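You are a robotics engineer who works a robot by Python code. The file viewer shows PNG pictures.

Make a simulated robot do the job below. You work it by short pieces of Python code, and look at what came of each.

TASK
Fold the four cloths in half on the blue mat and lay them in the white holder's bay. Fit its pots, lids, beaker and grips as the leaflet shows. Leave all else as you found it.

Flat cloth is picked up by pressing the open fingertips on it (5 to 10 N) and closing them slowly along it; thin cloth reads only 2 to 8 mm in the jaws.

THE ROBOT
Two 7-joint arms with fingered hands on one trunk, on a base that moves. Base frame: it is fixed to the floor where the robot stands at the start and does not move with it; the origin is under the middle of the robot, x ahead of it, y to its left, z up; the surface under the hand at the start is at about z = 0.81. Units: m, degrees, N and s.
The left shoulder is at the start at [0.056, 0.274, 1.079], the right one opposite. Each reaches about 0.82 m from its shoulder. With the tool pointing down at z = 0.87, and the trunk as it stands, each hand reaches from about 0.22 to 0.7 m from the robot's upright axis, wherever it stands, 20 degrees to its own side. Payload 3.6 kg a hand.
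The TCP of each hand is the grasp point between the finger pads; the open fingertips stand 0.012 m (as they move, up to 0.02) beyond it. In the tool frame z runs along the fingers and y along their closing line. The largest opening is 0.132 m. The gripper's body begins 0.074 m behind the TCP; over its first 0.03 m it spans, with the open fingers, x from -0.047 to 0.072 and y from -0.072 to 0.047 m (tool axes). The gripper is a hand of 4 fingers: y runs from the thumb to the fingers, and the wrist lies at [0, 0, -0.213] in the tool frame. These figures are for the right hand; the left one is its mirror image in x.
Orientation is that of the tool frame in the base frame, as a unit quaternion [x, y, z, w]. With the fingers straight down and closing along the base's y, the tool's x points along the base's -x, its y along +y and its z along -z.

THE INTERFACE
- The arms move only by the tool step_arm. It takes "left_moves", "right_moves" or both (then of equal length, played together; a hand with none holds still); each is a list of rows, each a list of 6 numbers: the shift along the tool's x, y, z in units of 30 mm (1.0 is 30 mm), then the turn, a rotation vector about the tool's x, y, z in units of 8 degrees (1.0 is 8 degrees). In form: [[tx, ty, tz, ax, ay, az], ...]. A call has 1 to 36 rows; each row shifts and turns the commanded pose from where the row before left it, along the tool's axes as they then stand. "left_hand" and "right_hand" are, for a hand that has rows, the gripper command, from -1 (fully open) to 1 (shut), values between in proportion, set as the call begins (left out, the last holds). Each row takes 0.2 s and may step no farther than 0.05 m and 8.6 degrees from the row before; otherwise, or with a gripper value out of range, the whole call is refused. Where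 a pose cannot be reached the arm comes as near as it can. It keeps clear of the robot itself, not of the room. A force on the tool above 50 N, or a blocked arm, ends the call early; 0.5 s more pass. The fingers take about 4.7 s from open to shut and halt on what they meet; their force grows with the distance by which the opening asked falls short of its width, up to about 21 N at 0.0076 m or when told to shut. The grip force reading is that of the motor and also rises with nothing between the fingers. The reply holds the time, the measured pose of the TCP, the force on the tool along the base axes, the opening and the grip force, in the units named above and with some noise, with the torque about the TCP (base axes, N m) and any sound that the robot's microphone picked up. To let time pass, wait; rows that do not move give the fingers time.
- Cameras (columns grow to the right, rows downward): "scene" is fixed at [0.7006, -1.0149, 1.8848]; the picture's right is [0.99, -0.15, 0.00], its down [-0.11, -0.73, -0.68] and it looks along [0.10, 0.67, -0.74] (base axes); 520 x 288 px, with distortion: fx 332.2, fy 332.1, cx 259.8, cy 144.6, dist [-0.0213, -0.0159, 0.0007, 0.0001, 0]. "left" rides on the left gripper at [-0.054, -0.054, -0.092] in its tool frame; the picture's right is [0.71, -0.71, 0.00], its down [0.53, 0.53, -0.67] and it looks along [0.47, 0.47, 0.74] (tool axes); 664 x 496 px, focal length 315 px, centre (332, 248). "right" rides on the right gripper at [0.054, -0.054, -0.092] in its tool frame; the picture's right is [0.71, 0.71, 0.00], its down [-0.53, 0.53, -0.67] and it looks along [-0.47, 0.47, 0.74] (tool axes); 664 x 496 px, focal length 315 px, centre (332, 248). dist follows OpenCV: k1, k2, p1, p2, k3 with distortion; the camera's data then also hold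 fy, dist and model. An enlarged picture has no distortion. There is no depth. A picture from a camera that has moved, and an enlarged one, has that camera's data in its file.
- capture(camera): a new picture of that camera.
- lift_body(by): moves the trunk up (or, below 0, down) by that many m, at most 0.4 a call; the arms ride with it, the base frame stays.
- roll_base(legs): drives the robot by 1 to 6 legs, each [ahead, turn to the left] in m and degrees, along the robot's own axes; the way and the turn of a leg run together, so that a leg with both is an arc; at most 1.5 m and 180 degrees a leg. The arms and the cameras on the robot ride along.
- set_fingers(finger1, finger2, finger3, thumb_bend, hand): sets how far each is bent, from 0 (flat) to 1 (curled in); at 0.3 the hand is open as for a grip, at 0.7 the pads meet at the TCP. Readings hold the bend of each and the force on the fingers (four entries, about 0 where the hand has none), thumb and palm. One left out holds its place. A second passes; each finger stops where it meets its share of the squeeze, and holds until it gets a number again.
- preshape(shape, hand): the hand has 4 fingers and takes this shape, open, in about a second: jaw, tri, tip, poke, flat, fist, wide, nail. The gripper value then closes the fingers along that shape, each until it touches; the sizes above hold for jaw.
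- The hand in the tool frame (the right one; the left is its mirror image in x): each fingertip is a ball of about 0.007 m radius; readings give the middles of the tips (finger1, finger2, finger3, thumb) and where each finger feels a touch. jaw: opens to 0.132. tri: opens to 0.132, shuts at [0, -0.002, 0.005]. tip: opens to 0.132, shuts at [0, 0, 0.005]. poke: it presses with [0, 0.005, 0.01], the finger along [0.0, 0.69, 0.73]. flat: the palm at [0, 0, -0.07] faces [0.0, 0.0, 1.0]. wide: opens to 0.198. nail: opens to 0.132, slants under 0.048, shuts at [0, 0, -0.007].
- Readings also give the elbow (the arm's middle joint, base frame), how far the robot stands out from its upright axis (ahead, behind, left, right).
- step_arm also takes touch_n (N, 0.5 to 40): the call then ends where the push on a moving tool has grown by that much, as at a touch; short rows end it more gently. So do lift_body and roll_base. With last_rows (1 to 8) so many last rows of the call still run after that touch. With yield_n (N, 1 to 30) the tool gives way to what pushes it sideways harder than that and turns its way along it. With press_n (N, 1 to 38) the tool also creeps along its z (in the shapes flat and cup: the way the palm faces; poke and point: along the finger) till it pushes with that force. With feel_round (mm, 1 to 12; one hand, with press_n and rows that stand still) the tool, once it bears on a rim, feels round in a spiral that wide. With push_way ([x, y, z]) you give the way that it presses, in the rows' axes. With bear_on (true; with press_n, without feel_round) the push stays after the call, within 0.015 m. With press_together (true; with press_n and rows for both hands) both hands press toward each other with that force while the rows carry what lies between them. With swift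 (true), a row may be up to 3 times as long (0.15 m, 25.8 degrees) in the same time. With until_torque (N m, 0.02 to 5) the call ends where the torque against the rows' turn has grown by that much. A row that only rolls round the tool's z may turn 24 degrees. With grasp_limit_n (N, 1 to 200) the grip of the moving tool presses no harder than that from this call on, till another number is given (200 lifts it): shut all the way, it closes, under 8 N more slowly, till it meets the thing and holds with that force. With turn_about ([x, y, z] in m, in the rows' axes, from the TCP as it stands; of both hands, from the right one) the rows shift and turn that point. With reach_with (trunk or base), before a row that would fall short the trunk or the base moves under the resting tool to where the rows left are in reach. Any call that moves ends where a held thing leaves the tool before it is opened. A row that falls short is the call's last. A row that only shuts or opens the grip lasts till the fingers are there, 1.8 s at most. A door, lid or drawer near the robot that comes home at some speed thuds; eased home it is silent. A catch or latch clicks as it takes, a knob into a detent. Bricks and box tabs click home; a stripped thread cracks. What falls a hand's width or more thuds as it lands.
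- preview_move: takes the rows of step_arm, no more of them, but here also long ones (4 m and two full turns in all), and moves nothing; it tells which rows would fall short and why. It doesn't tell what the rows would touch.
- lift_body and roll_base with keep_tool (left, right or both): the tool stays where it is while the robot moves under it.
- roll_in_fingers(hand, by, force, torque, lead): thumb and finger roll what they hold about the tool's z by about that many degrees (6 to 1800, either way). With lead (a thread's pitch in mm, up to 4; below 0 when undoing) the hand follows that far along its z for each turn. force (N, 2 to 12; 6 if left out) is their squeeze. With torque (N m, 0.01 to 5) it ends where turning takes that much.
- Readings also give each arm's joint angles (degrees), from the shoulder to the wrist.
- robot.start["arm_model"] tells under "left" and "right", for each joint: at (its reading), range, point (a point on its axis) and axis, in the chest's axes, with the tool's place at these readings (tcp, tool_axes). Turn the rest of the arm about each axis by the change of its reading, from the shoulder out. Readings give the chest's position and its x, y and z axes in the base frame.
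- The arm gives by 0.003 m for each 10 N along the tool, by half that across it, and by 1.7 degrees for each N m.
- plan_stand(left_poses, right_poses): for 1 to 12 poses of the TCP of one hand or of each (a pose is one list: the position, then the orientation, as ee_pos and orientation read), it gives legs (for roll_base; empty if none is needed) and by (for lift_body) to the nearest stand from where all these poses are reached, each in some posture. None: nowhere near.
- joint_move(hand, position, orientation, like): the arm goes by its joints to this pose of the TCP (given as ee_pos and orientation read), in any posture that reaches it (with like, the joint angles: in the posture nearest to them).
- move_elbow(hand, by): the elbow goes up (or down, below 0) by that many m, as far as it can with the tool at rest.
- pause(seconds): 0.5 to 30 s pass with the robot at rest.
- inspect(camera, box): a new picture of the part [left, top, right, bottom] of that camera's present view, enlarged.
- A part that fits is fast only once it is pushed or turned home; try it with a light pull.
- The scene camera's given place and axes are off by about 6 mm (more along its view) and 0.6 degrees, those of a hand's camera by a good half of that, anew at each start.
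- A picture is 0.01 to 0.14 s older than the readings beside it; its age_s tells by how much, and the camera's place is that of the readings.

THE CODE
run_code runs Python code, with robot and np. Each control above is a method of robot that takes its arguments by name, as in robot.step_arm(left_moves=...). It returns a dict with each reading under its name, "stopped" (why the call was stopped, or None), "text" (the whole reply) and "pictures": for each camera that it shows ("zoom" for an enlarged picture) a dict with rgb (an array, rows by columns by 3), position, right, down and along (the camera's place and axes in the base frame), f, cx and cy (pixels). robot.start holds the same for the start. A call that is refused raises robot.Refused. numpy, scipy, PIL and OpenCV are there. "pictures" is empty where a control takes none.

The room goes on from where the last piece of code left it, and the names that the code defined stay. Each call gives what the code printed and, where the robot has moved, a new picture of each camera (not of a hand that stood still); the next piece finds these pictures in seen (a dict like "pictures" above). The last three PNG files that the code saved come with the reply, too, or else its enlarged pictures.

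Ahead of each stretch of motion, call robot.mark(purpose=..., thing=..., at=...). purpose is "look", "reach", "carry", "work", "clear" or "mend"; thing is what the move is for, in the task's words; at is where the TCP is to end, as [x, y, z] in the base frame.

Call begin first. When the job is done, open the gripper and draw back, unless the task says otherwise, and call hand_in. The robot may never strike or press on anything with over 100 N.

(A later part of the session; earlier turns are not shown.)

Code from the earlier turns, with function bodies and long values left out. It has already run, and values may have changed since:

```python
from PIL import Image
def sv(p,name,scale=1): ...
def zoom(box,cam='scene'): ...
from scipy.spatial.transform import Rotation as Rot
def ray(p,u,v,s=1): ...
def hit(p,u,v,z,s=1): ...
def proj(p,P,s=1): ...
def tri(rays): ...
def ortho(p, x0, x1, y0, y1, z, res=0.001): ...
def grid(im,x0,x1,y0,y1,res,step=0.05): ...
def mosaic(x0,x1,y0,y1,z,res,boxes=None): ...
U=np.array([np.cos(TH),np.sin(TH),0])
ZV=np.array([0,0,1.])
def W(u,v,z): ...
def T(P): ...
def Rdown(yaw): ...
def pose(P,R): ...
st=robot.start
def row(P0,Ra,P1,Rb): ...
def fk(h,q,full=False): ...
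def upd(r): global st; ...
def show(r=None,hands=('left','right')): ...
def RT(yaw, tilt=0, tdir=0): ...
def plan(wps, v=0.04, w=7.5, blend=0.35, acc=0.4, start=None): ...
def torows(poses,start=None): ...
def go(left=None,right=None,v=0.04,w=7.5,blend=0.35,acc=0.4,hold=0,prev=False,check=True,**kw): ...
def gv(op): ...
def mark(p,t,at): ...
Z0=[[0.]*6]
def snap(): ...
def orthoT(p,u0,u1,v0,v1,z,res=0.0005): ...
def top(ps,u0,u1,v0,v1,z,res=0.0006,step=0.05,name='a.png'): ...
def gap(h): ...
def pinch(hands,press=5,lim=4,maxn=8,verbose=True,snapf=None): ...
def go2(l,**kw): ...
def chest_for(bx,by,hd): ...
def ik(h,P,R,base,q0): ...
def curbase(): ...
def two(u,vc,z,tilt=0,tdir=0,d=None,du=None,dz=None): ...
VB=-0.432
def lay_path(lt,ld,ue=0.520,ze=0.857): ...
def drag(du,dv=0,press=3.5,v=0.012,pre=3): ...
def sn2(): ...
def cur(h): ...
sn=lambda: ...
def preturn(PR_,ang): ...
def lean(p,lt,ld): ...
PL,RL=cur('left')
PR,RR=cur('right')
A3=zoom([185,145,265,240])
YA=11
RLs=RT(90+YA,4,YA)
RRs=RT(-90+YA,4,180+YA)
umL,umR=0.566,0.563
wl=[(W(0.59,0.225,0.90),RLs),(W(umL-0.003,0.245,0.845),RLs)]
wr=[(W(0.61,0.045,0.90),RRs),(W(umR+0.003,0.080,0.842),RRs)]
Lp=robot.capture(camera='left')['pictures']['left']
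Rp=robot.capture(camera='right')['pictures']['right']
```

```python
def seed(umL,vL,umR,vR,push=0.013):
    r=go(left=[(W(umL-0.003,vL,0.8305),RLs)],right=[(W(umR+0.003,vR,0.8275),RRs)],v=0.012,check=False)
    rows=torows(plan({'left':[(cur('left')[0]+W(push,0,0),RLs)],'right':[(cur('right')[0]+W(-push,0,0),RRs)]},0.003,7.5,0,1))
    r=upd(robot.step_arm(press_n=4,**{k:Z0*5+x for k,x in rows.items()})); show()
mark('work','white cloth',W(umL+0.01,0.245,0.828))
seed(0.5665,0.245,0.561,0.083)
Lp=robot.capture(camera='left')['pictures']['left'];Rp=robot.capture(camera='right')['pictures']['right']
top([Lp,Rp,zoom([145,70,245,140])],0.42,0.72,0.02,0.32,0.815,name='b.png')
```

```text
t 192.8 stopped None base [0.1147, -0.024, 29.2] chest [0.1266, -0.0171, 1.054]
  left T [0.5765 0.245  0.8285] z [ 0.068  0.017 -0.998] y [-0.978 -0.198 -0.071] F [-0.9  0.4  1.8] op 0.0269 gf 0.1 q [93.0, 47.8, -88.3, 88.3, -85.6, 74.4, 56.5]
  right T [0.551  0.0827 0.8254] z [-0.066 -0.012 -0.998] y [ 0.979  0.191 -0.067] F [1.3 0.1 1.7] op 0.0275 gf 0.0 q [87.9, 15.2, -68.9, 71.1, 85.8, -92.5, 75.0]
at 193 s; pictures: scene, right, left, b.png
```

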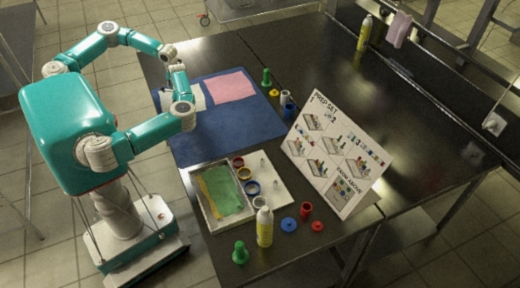

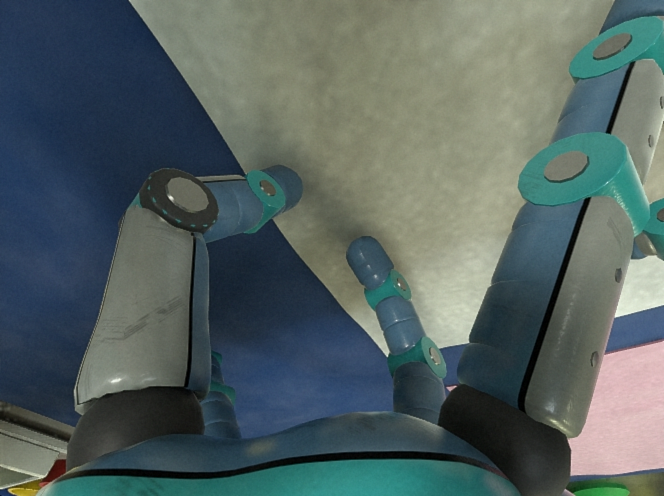

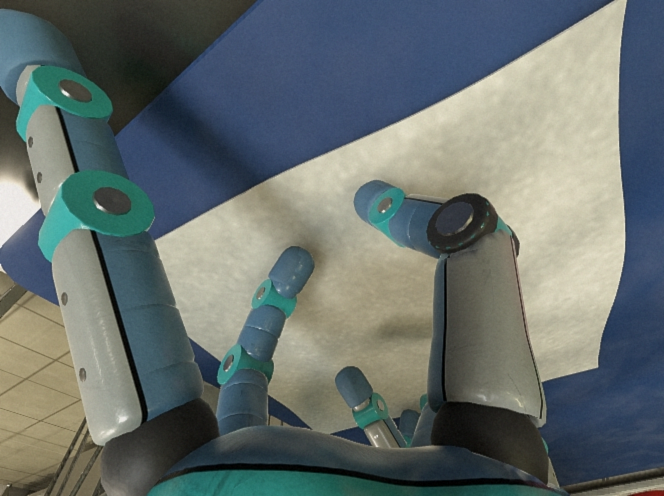

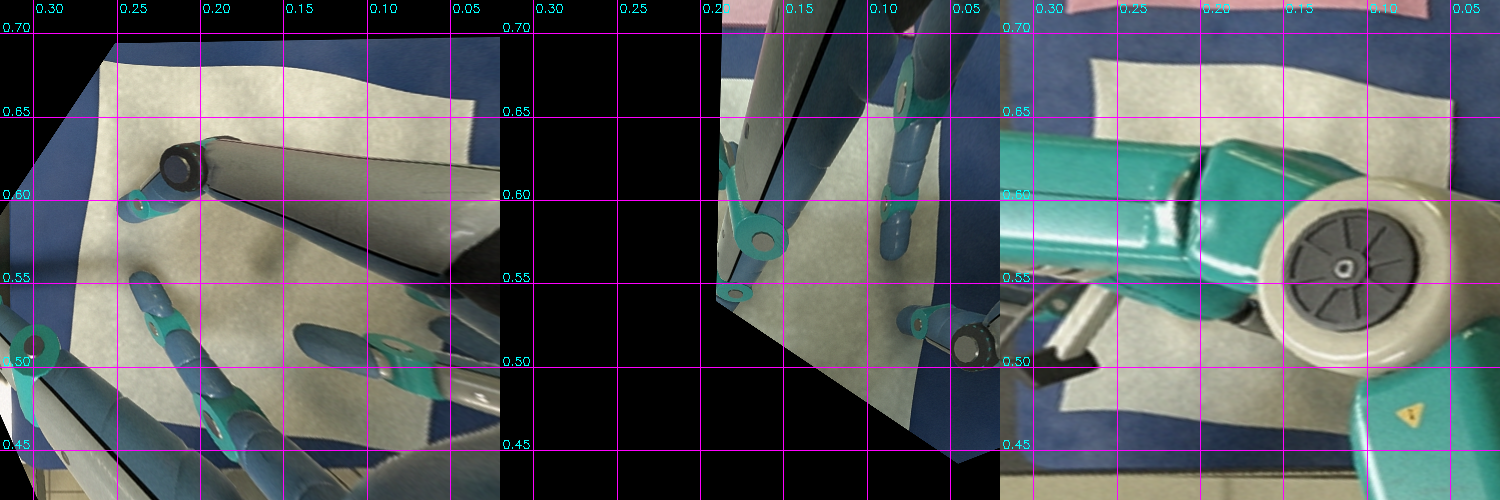

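```python
YA=-4
RLs=RT(90+YA,0.5,YA); RRs=RT(-90+YA,0.5,180+YA)
r=go(left=[(W(0.580,0.244,0.837),RT(90+5,2,5)),(W(0.5865,0.241,0.837),RLs)],right=[(W(0.548,0.084,0.834),RT(-90+5,2,185)),(W(0.5435,0.086,0.834),RRs)],v=0.012,w=5,check=False,left_hand=gv(0.056),right_hand=gv(0.056),hold=2)
r=go(left=[(W(0.5865,0.241,0.829),RLs)],right=[(W(0.5435,0.086,0.826),RRs)],v=0.012,check=False)
r=upd(robot.step_arm(left_moves=Z0*5,right_moves=Z0*5,press_n=7)); show()
def cop(h):
    R=cur(h)[1]; F=R.inv().apply(st[h+'_force']); M=R.inv().apply(st[h+'_wrist_torque']); return (M[0]+F[1]*0.012)/F[2]
print(cop('left'),cop('right'),st['left_wrist_torque'],st['right_wrist_torque'],st['left_fingertips'],st['right_fingertips'])
```

```text
t 196.7 stopped None base [0.1147, -0.024, 29.2] chest [0.1256, -0.0172, 1.0541]
  left T [0.5853 0.2406 0.8263] z [ 0.007  0.    -1.   ] y [-0.997  0.073 -0.007] F [-0.7  1.1  6.7] op 0.0575 gf 0.0 q [92.1, 44.1, -86.8, 81.0, -82.4, 77.7, 36.4]
  right T [0.5429 0.0866 0.8237] z [-0.005  0.007 -1.   ] y [ 0.998 -0.07  -0.005] F [1.  0.9 6.8] op 0.0569 gf 0.1 q [87.2, 15.5, -69.1, 75.9, 82.1, -91.5, 94.1]
0.029608913234650456 0.00911472519148542 [-0.11, 0.19, -0.02] [0.02, -0.07, 0.03] [[-0.0935, 0.0003, -0.0067], [0.0003, 0.0333, 0.0054], [0.0942, 0.0006, -0.0075], [-0.0006, -0.0337, 0.0051]] [[0.095, -0.0004, -0.0078], [-0.0003, 0.0354, 0.0047], [-0.0936, 0.0, -0.007], [-0.0004, -0.0341, 0.0052]]
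at 197 s; pictures: scene, right, left
```

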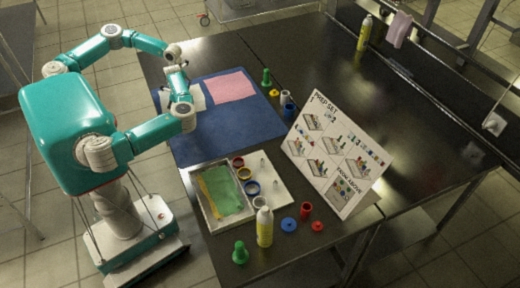

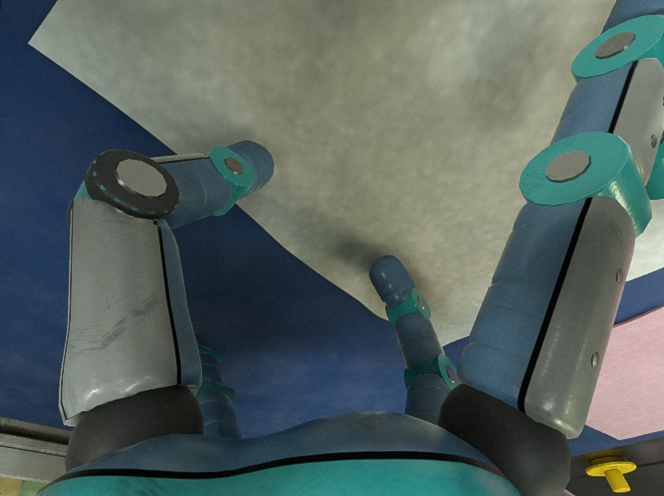

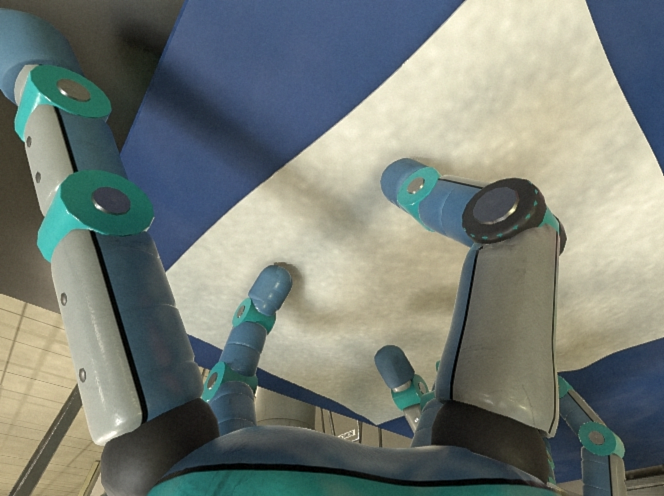

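```python
Rl=cur('left')[1]; rw=row(np.zeros(3),Rl,np.zeros(3),Rot.from_rotvec(np.cross(-ZV,-U)*np.radians(0.8))*Rl)
r=upd(robot.step_arm(left_moves=[[float(x) for x in rw]]+Z0*2,right_moves=Z0*3,press_n=7)); print(cop('left'),cop('right'))
ims=[]
pinch(['left','right'],press=7,lim=5,maxn=2,snapf=sn2)
Image.fromarray(np.vstack(ims).astype(np.uint8)).save('a.png')
Lp=robot.capture(camera='left')['pictures']['left'];Rp=robot.capture(camera='right')['pictures']['right']
top([Lp,Rp,zoom([145,70,245,140])],0.42,0.72,0.02,0.32,0.815,name='b.png')
```

```text
0.011385344759006632 0.010312343893549465
199.9 stopped in row 2 (right hand): the held thing [('left', 0.0358, 5.4, 2.2, 0.8251, [0.0189, 0.0028], [-0.0169, 0.0034]), ('right', 0.0439, 0.1, 6.4, 0.824, [0.0217, 0.0052], [-0.0222, 0.0047])]
200.9  [('left', 0.031, 0.2, 8.5, 0.8271, [0.0179, 0.0052], [-0.0131, 0.0064]), ('right', 0.0286, 5.0, 3.1, 0.8227, [0.0109, 0.004], [-0.0177, 0.0035])]
at 201 s; pictures: scene, right, left, a.png, b.png
```

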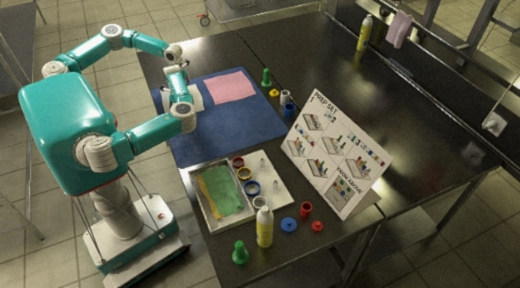

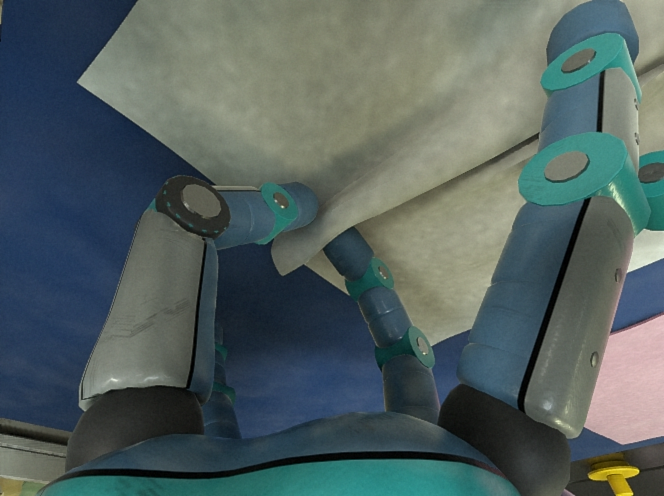

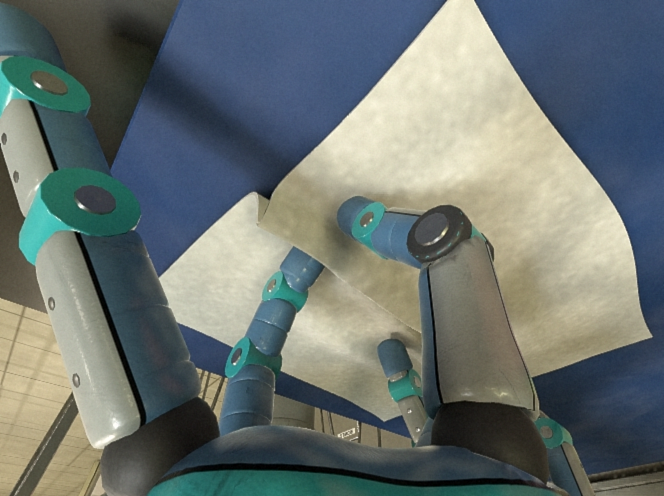

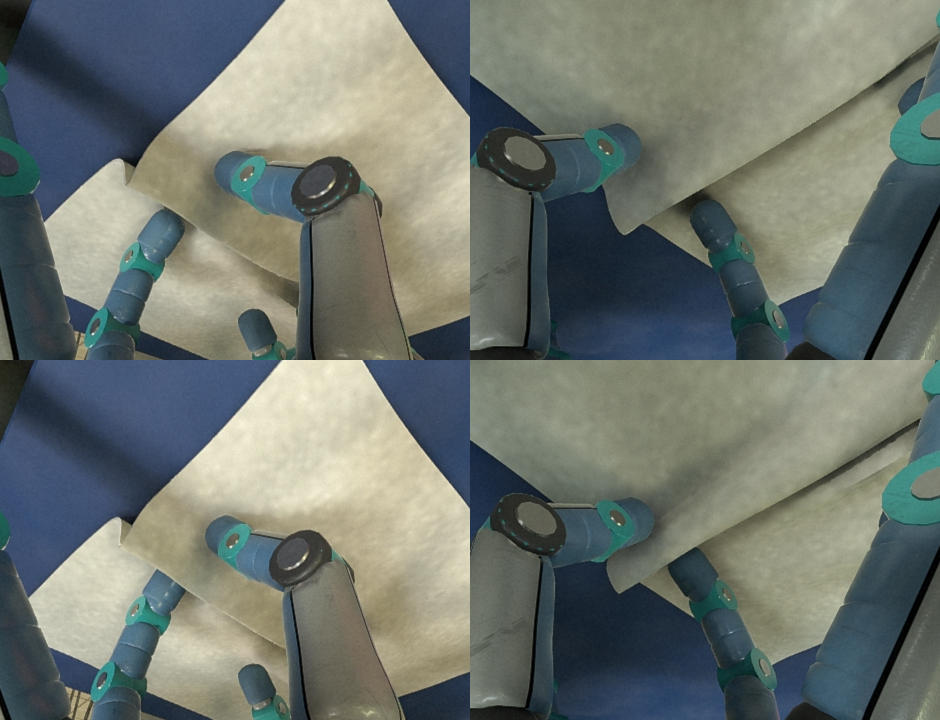

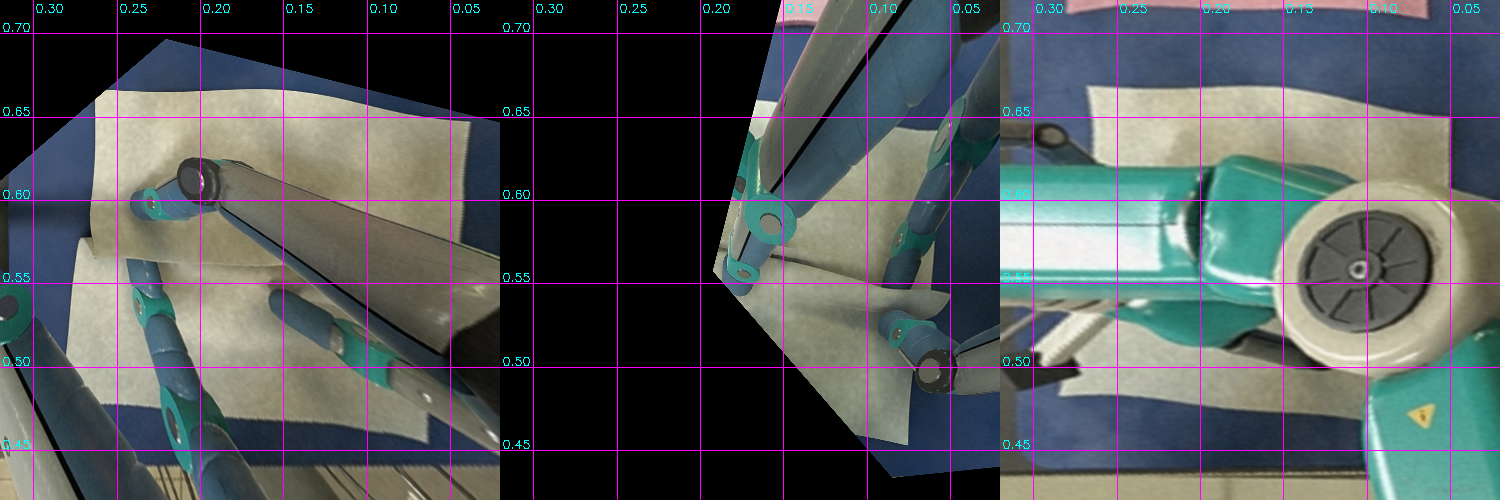

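```python
mark('mend','white cloth',W(0.573,0.241,0.826))
PL,RL=cur('left'); PR,RR=cur('right')
r=go(left=[(PL+0.006*ZV,RL)],right=[(PR+0.007*ZV,RR)],v=0.01,check=False)
r=upd(robot.step_arm(left_moves=Z0*2,right_moves=Z0*2,left_hand=gv(0.032),right_hand=gv(0.032))); show()
Lp=robot.capture(camera='left')['pictures']['left'];Rp=robot.capture(camera='right')['pictures']['right']
top([Lp,Rp,zoom([145,70,245,140])],0.42,0.72,0.02,0.32,0.815,name='b.png')
```

```text
t 203.7 stopped None base [0.1147, -0.024, 29.2] chest [0.1265, -0.017, 1.0542]
  left T [0.588  0.2402 0.8275] z [-0.001 -0.006 -1.   ] y [-0.997  0.077  0.001] F [-0.2  0.6 -0.4] op 0.0311 gf 0.1 q [92.2, 43.8, -86.5, 80.0, -81.8, 78.1, 35.5]
  right T [0.5425 0.0864 0.828 ] z [-0.008  0.004 -1.   ] y [ 0.998 -0.07  -0.008] F [-0.  -0.1  0.2] op 0.0315 gf 0.1 q [87.6, 15.6, -68.6, 76.0, 82.6, -92.2, 94.2]
at 204 s; pictures: scene, right, left, b.png
```

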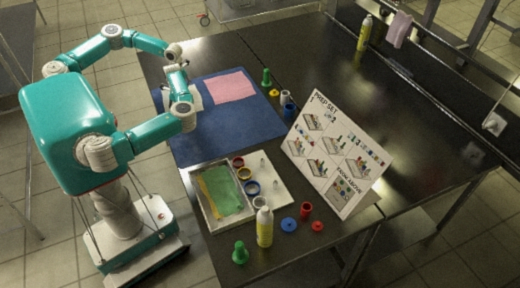

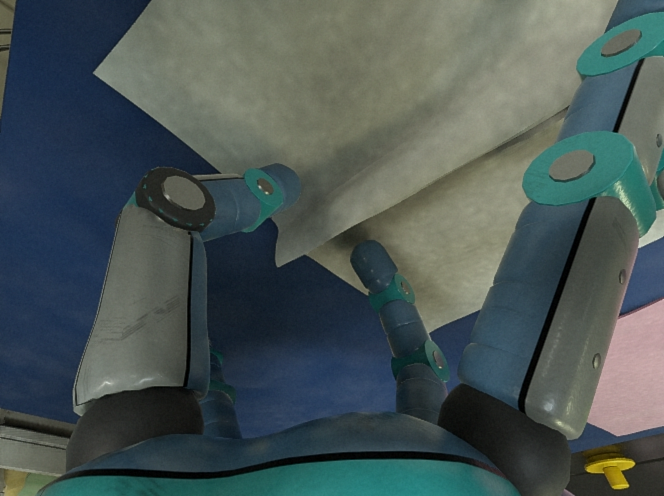

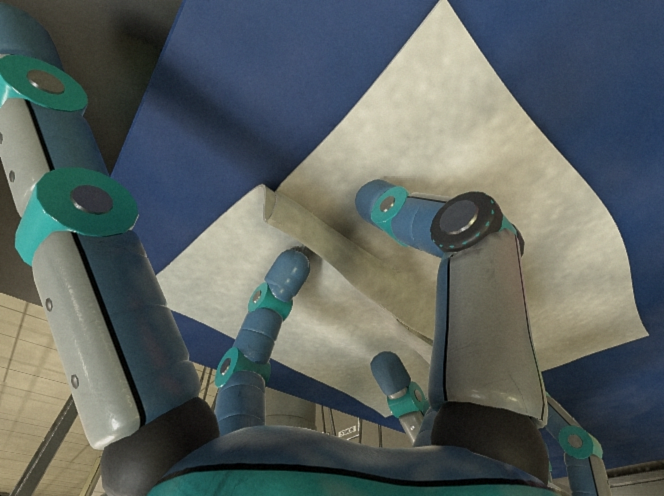

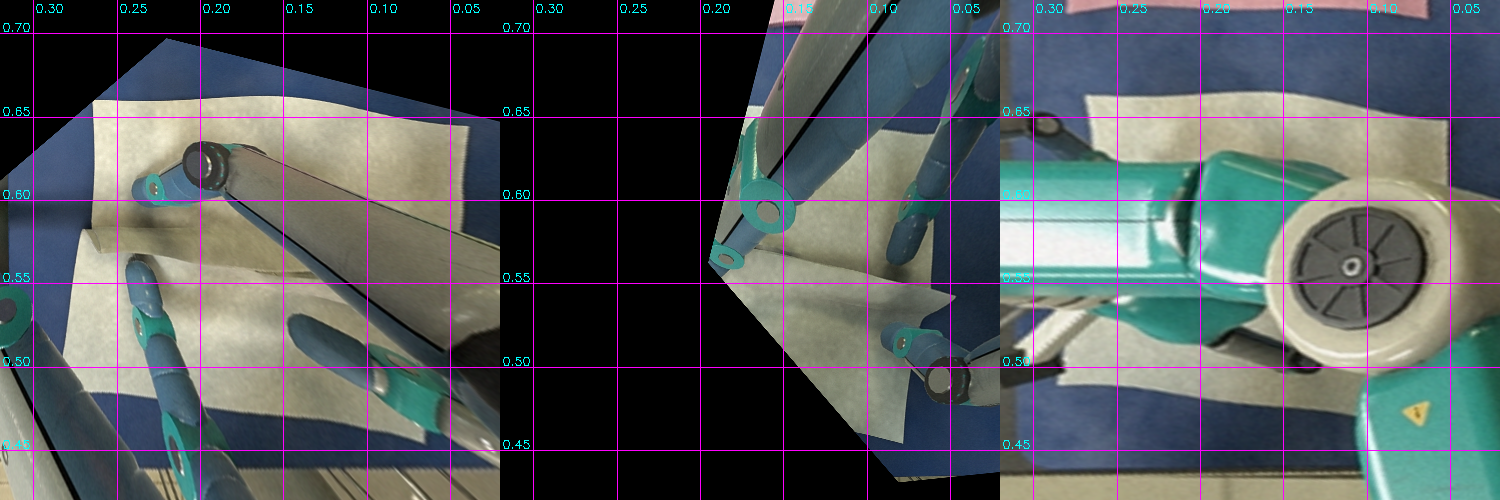

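```python
YA=2
RLs=RT(90+YA,0.3,180+YA); RRs=RT(-90+YA,0.3,180+YA)
r=go(left=[(W(0.580,0.242,0.8305),RLs),(W(0.574,0.243,0.8295),RLs)],right=[(W(0.545,0.087,0.829),RRs),(W(0.5485,0.087,0.827),RRs)],v=0.006,w=4,check=False,left_hand=gv(0.025),right_hand=gv(0.025),hold=1); show()
r=upd(robot.step_arm(left_moves=Z0*4,right_moves=Z0*4,press_n=6)); show(); print(cop('left'),cop('right'))
ims=[]; sn2()
pinch(['left','right'],press=6,lim=5.5,maxn=3,snapf=sn2)
Image.fromarray(np.vstack(ims[::max(1,len(ims)-1)]).astype(np.uint8)).save('a.png')
Lp=robot.capture(camera='left')['pictures']['left'];Rp=robot.capture(camera='right')['pictures']['right']
top([Lp,Rp,zoom([145,70,245,140])],0.42,0.72,0.02,0.32,0.815,name='b.png')
```

```text
t 205.2 stopped None base [0.1147, -0.024, 29.2] chest [0.1265, -0.017, 1.0542]
  left T [0.574  0.2434 0.8294] z [ 0.002  0.001 -1.   ] y [-1.    -0.031 -0.002] F [0.1 0.3 0.1] op 0.0244 gf 0.0 q [92.4, 46.3, -87.0, 84.7, -82.3, 77.7, 44.0]
  right T [0.5482 0.0875 0.8273] z [-0.01   0.003 -1.   ] y [ 0.999  0.031 -0.01 ] F [-0.1  0.1  0.2] op 0.0237 gf 0.1 q [87.8, 15.2, -68.7, 74.2, 82.7, -92.0, 87.0]
t 206.2 stopped None base [0.1147, -0.024, 29.2] chest [0.1256, -0.0174, 1.0544]
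  left T [0.5737 0.2431 0.8267] z [ 0.004  0.001 -1.   ] y [-1.    -0.031 -0.004] F [0.4 2.5 6.7] op 0.025 gf 0.1 q [92.1, 46.2, -87.1, 84.7, -82.7, 77.3, 44.1]
  right T [0.5481 0.0877 0.8238] z [-0.009  0.005 -1.   ] y [ 0.999  0.031 -0.009] F [0.7 0.5 6.9] op 0.0248 gf 0.1 q [87.4, 15.1, -68.9, 74.1, 82.3, -91.6, 86.9]
0.0034901986601535403 0.0033933140530841687
207.6 stopped in row 2 (right hand): the held thing [('left', 0.0162, 5.2, -0.1, 0.8248, [0.0074, 0.0017], [-0.0088, 0.0023]), ('right', 0.0157, 0.0, 5.4, 0.8236, [0.0079, 0.0056], [-0.0078, 0.0055])]
208.6  [('left', 0.0142, 5.2, 0.5, 0.8253, [0.0062, 0.0023], [-0.008, 0.003]), ('right', 0.0123, 5.5, 4.0, 0.8258, [0.0068, 0.0071], [-0.0053, 0.0056])]
at 209 s; pictures: scene, right, left, a.png, b.png
```

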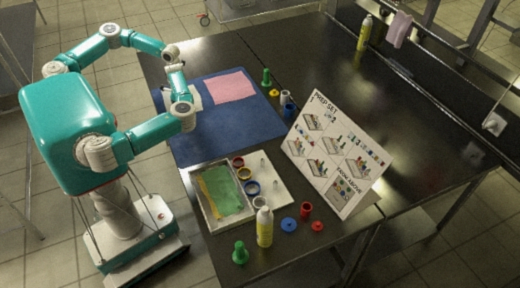

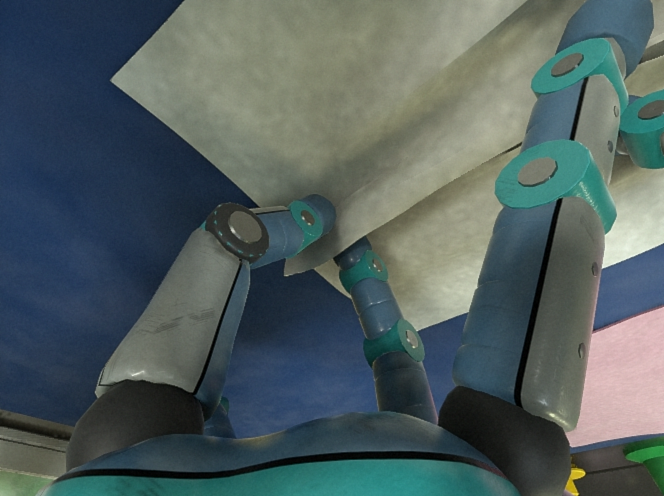

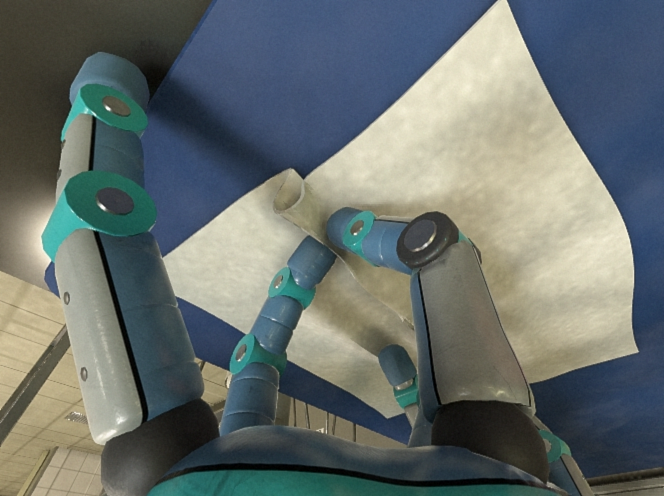

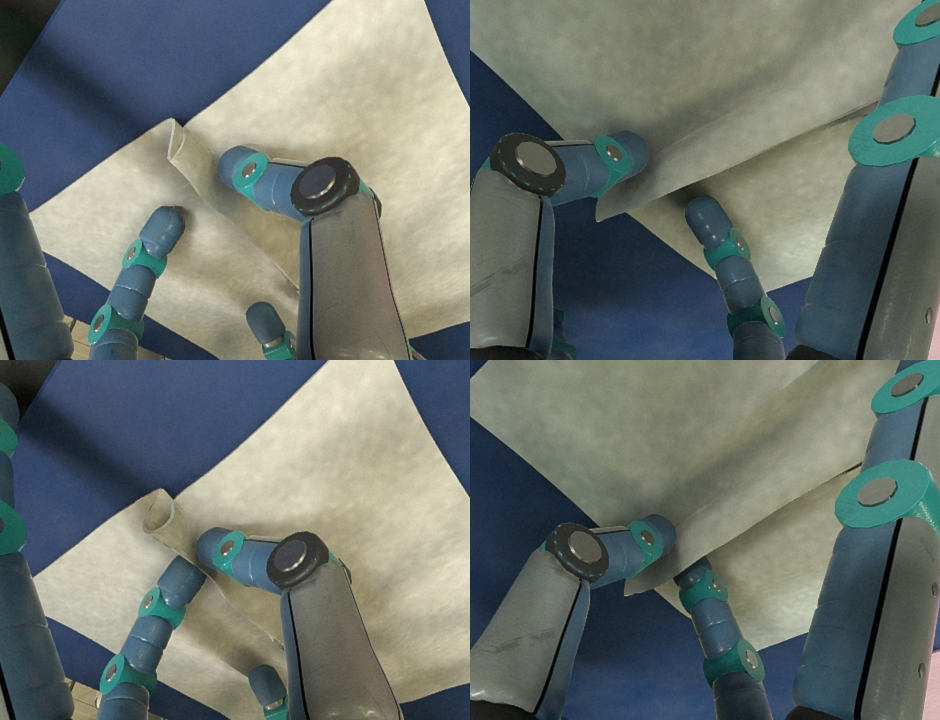

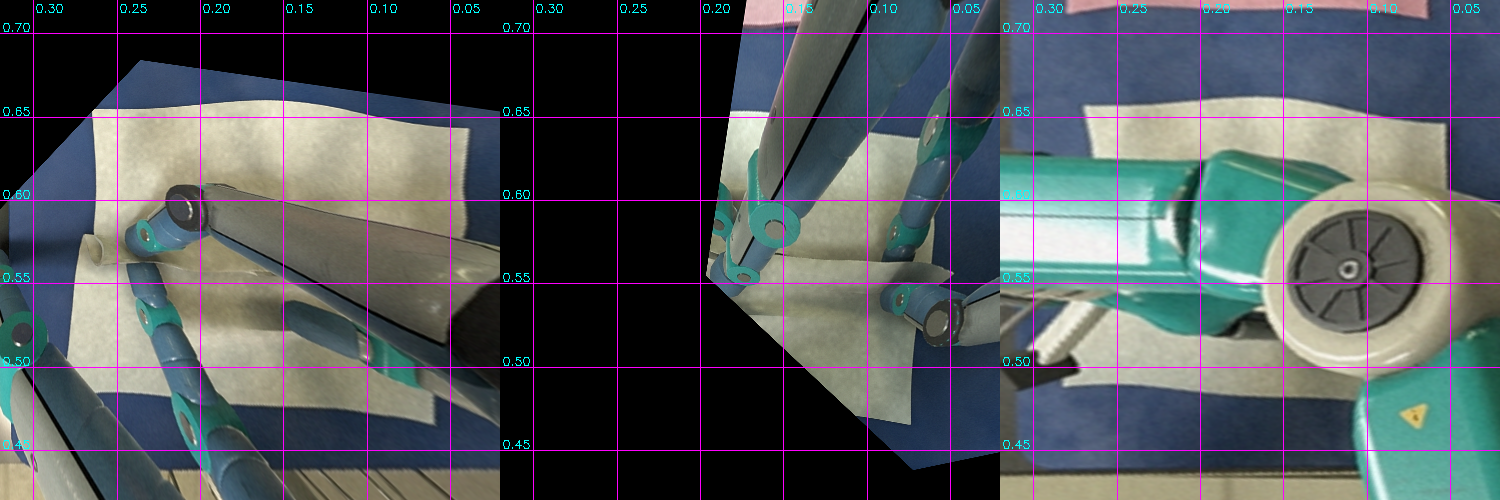

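```python
mark('work','white cloth',W(0.57,0.243,0.93))
G=dict(d=0.158,du=-0.002,dz=-0.002,yl=90+11,yr=-90+11)
l0=((W(0.573,0.2435,0.852),RT(90+3)),(W(0.550,0.087,0.850),RT(-90+3)))
r=go2([l0,two(0.585,0.165,0.932)],v=0.012,check=False,hold=1); show(); print(gap('left'),gap('right'))
```

```text
t 211.4 stopped None base [0.1147, -0.024, 29.2] chest [0.1263, -0.0165, 1.0539]
  left T [0.585  0.2441 0.9317] z [-0.003  0.003 -1.   ] y [-0.982 -0.19   0.002] F [0.4 0.3 0.1] op 0.0084 gf 5.1 q [101.1, 47.3, -82.9, 79.4, -75.3, 88.3, 49.4]
  right T [0.5836 0.0855 0.9288] z [-0.003  0.    -1.   ] y [ 0.981  0.194 -0.003] F [ 0.1  0.1 -0.1] op 0.0 gf 5.6 q [97.2, 16.3, -62.3, 64.7, 87.8, -100.5, 70.4]
0.013382824813917275 0.012339773093537823
at 211 s; pictures: scene, right, left
```

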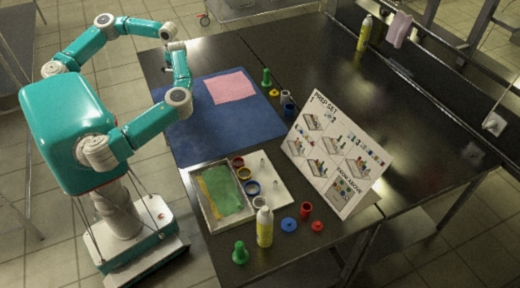

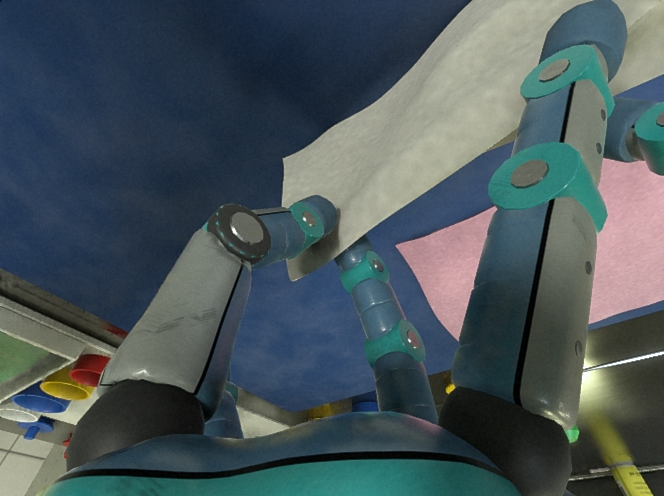

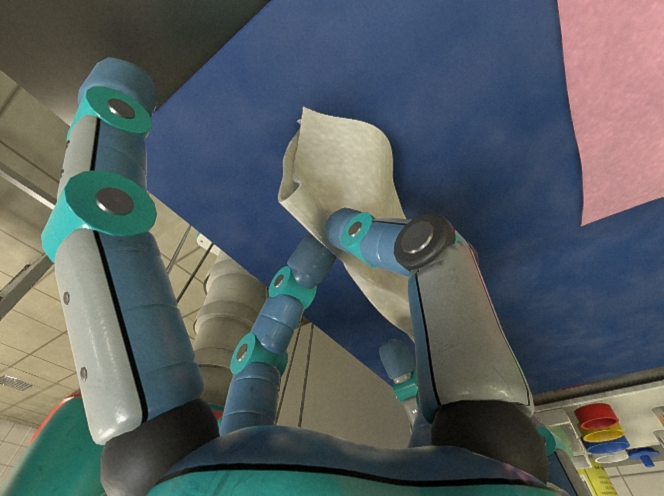

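```python
G['d']=0.160
mark('work','white cloth',W(0.50,0.244,0.835))
r=go2([two(0.612,0.165,0.925),two(0.577,0.165,0.882,3),two(0.505,0.165,0.835,7)],v=0.015,check=True,hold=2); show()
top([robot.capture(camera='left')['pictures']['left'],robot.capture(camera='right')['pictures']['right'],zoom([145,70,245,140])],0.44,0.66,0.02,0.32,0.818,name='b.png')
```

```text
t 214.5 stopped None base [0.1147, -0.024, 29.2] chest [0.1261, -0.0166, 1.0541]
  left T [0.505  0.2448 0.8349] z [ 0.121 -0.005 -0.993] y [-0.975 -0.19  -0.118] F [0.5 0.8 0.1] op 0.0084 gf 5.8 q [92.3, 59.2, -88.1, 110.9, -91.0, 71.0, 68.3]
  right T [0.5027 0.0852 0.8327] z [ 0.12  -0.001 -0.993] y [0.976 0.185 0.118] F [0.2 0.  0. ] op 0.0 gf 5.2 q [88.7, 15.8, -71.1, 89.0, 77.3, -93.3, 92.6]
at 215 s; pictures: scene, right, left, b.png
```

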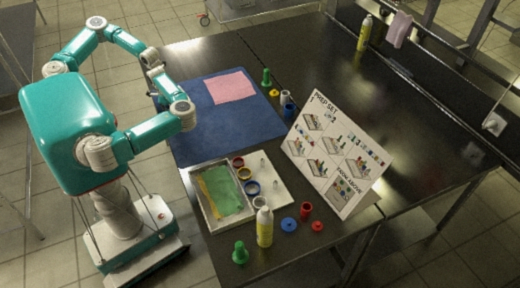

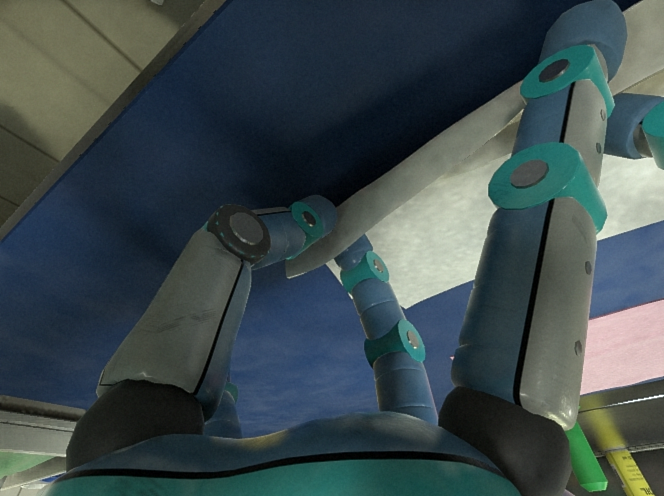

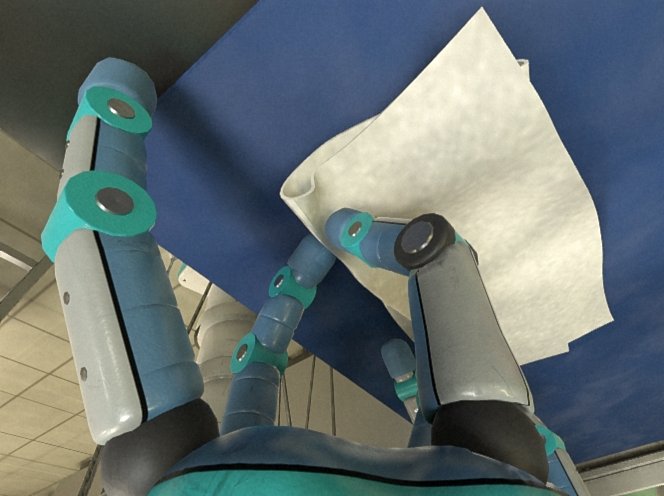

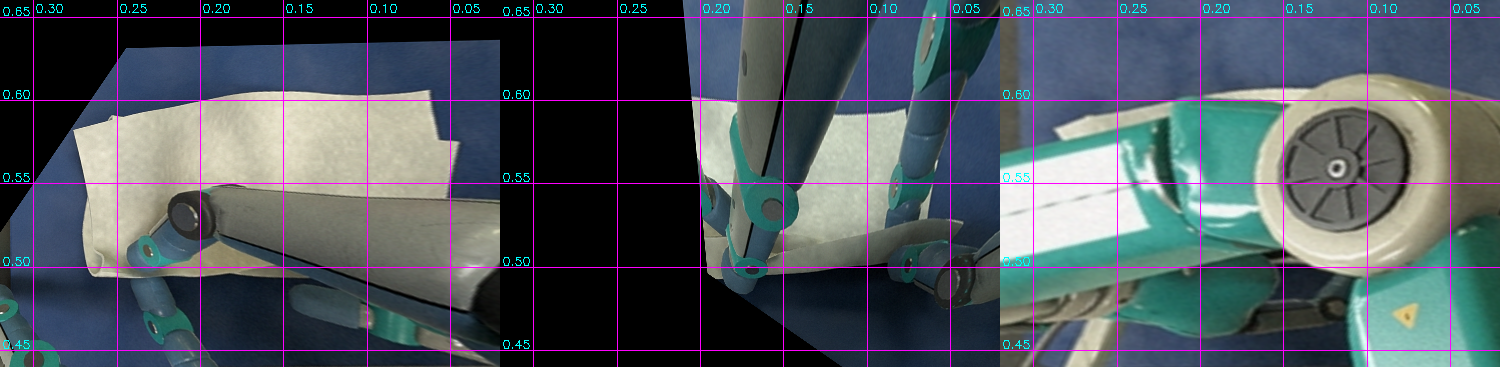

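```python
hov=lean(two(0.515,VB,0.98,10,0),15,-50)
mark('carry','white cloth',hov[0][0])
pre=tuple(preturn(p,-43) for p in hov)
print([T(p[0]) for p in pre])
l=[two(0.545,0.16,0.90,8),two(0.58,0.12,0.98,8),pre]
r=go2(l,v=0.022,w=5,blend=0.45,check=True)
r=upd(robot.roll_base(legs=[[0,-43]])); show()
path=[lean(two(0.505,VB,0.945,10,0),15,-50),lean(two(0.535,VB,0.90,14,0),18,-38),lean(two(0.597,VB,0.865,18,0),21,-28)]
A3=zoom([185,135,265,240]); sv(A3,'c.png',2)
go2(path,v=0.014,w=4,prev=True)
```

```text
[array([ 0.6267, -0.0165,  0.98  ]), array([ 0.7343, -0.1348,  0.978 ])]
t 221.9 stopped None base [0.115, 0.0101, -13.6] chest [0.1352, 0.0079, 1.0564]
  left T [ 0.5303 -0.349   0.9796] z [ 0.167 -0.199 -0.966] y [-0.969 -0.213 -0.124] F [ 1.1  0.5 -0.2] op 0.0086 gf 5.5 q [114.8, 14.2, -81.5, 61.1, -80.2, 80.1, 111.2]
  right T [ 0.5299 -0.5091  0.9783] z [ 0.179 -0.002 -0.984] y [0.964 0.202 0.175] F [-0.  -0.1  0.2] op 0.0 gf 5.9 q [88.7, 49.1, -56.0, 72.4, 86.6, -97.0, 1.2]
14 rows: every row is in reach
at 222 s; pictures: scene, right, left, c.png
```

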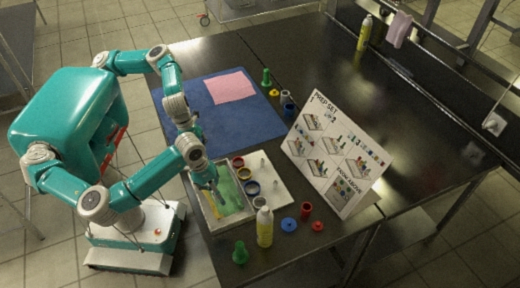

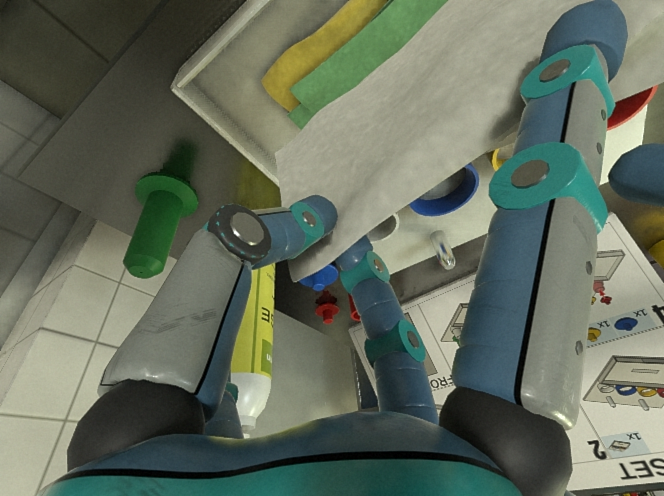

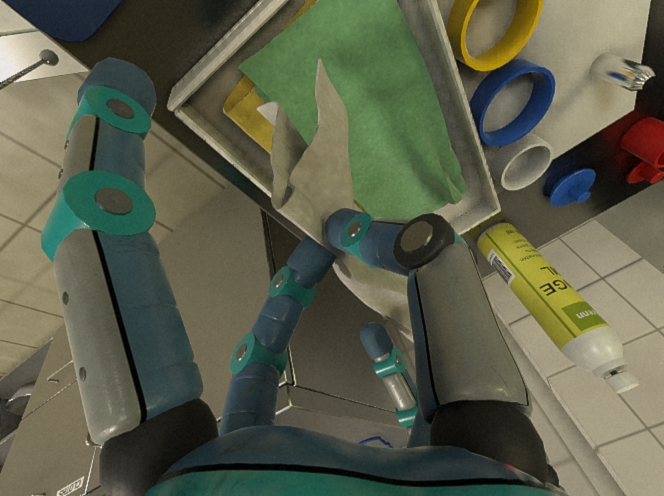

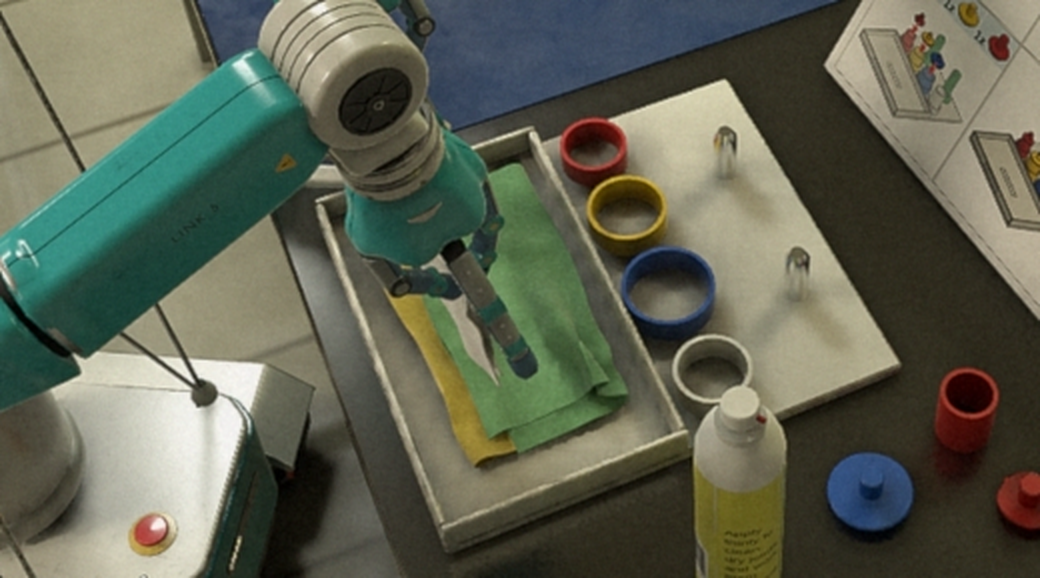

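```python
path=[lean(two(0.497,VB,0.948,10,0),15,-50),lean(two(0.545,VB,0.902,14,0),18,-38),lean(two(0.602,VB,0.866,18,0),21,-28)]
mark('carry','white cloth',path[-1][0][0])
r=go2(path,v=0.013,w=4,check=True,hold=1); show()
A3=zoom([185,145,265,240]); sv(A3,'c.png',2)
top([robot.capture(camera='left')['pictures']['left'],robot.capture(camera='right')['pictures']['right'],A3],0.44,0.70,-0.61,-0.28,0.833,name='b.png')
```

```text
t 225.9 stopped None base [0.115, 0.0101, -13.6] chest [0.135, 0.0079, 1.0565]
  left T [ 0.6017 -0.3517  0.8658] z [ 0.312 -0.17  -0.935] y [-0.938 -0.21  -0.275] F [ 1.6 -0.   0.2] op 0.0086 gf 5.9 q [105.5, 9.3, -91.5, 54.2, -91.1, 70.2, 108.0]
  right T [ 0.6002 -0.512   0.8634] z [ 0.306 -0.004 -0.952] y [0.935 0.192 0.3  ] F [ 0.1 -0.2  0.2] op 0.0 gf 5.5 q [80.1, 38.7, -57.8, 60.9, 76.5, -78.6, -3.6]
at 226 s; pictures: scene, right, left, c.png, b.png
```

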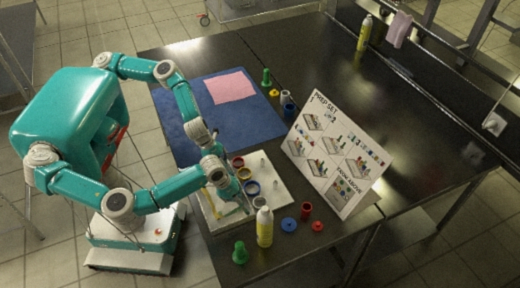

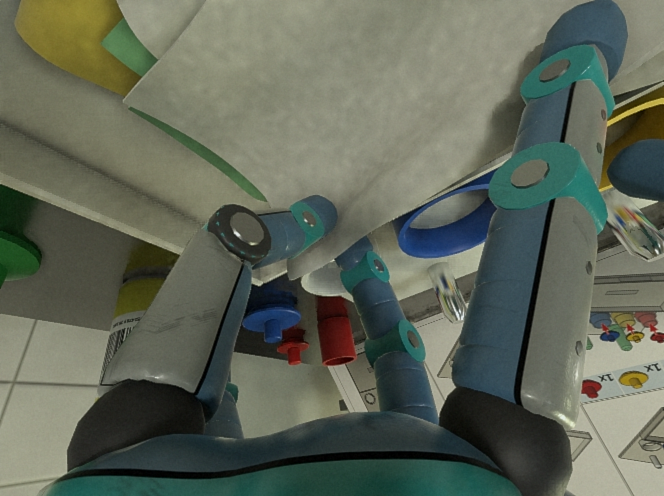

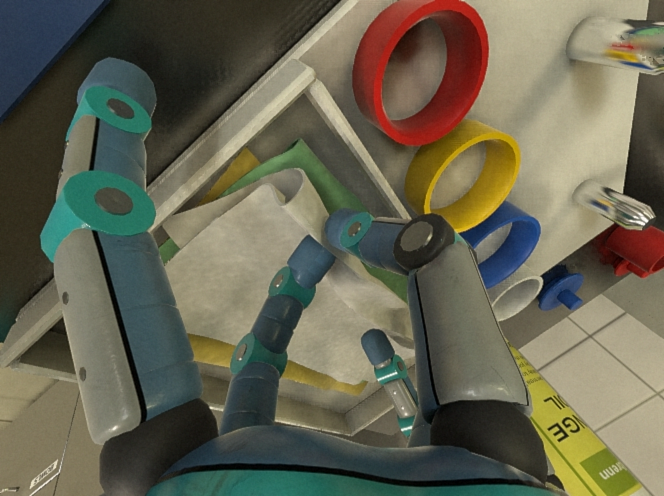

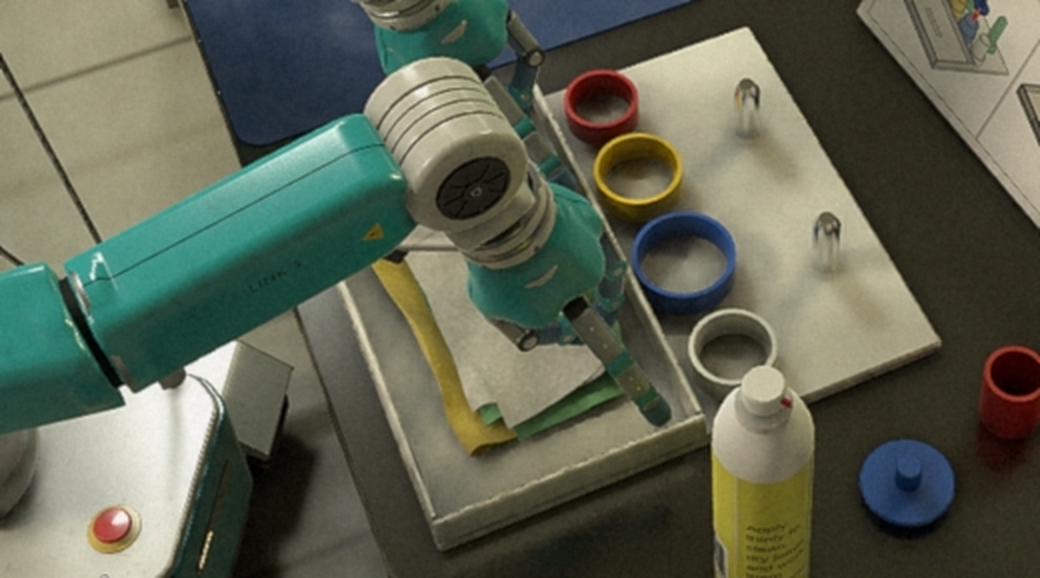

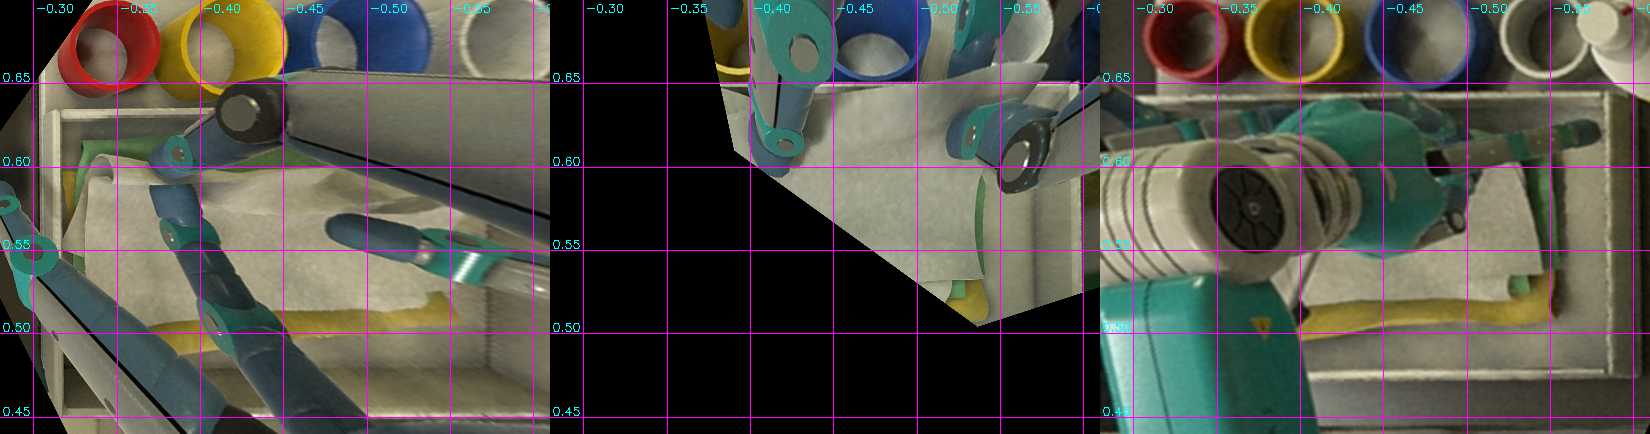

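```python
mark('clear','white cloth',W(0.59,-0.35,0.94))
r=upd(robot.step_arm(left_moves=Z0*2,right_moves=Z0*2,left_hand=gv(0.04),right_hand=gv(0.04)))
PL,RL=cur('left'); PR,RR=cur('right')
r=go(left=[(PL+W(-0.008,0,0.075),RL)],right=[(PR+W(-0.008,0,0.075),RR)],v=0.02,check=False); show()
A3=zoom([185,145,265,240]); sv(A3,'c.png',2)
A1=zoom([110,30,450,370],'left'); sv(A1,'a.png',1.5)
top([robot.capture(camera='left')['pictures']['left'],robot.capture(camera='right')['pictures']['right'],A3],0.44,0.70,-0.61,-0.28,0.833,name='b.png')
```

```text
t 229.0 stopped None base [0.115, 0.0101, -13.6] chest [0.1349, 0.0079, 1.0558]
  left T [ 0.5932 -0.352   0.9415] z [ 0.314 -0.168 -0.934] y [-0.937 -0.212 -0.277] F [1.5 0.3 0. ] op 0.0403 gf 0.1 q [112.1, 11.4, -87.6, 54.2, -87.0, 76.7, 105.9]
  right T [ 0.5916 -0.5121  0.9392] z [ 0.309  0.004 -0.951] y [0.933 0.191 0.304] F [ 0.1 -0.   0.1] op 0.0412 gf 0.0 q [86.5, 42.0, -56.6, 62.4, 80.9, -85.2, -2.9]
at 229 s; pictures: scene, right, left, c.png, a.png, b.png
```

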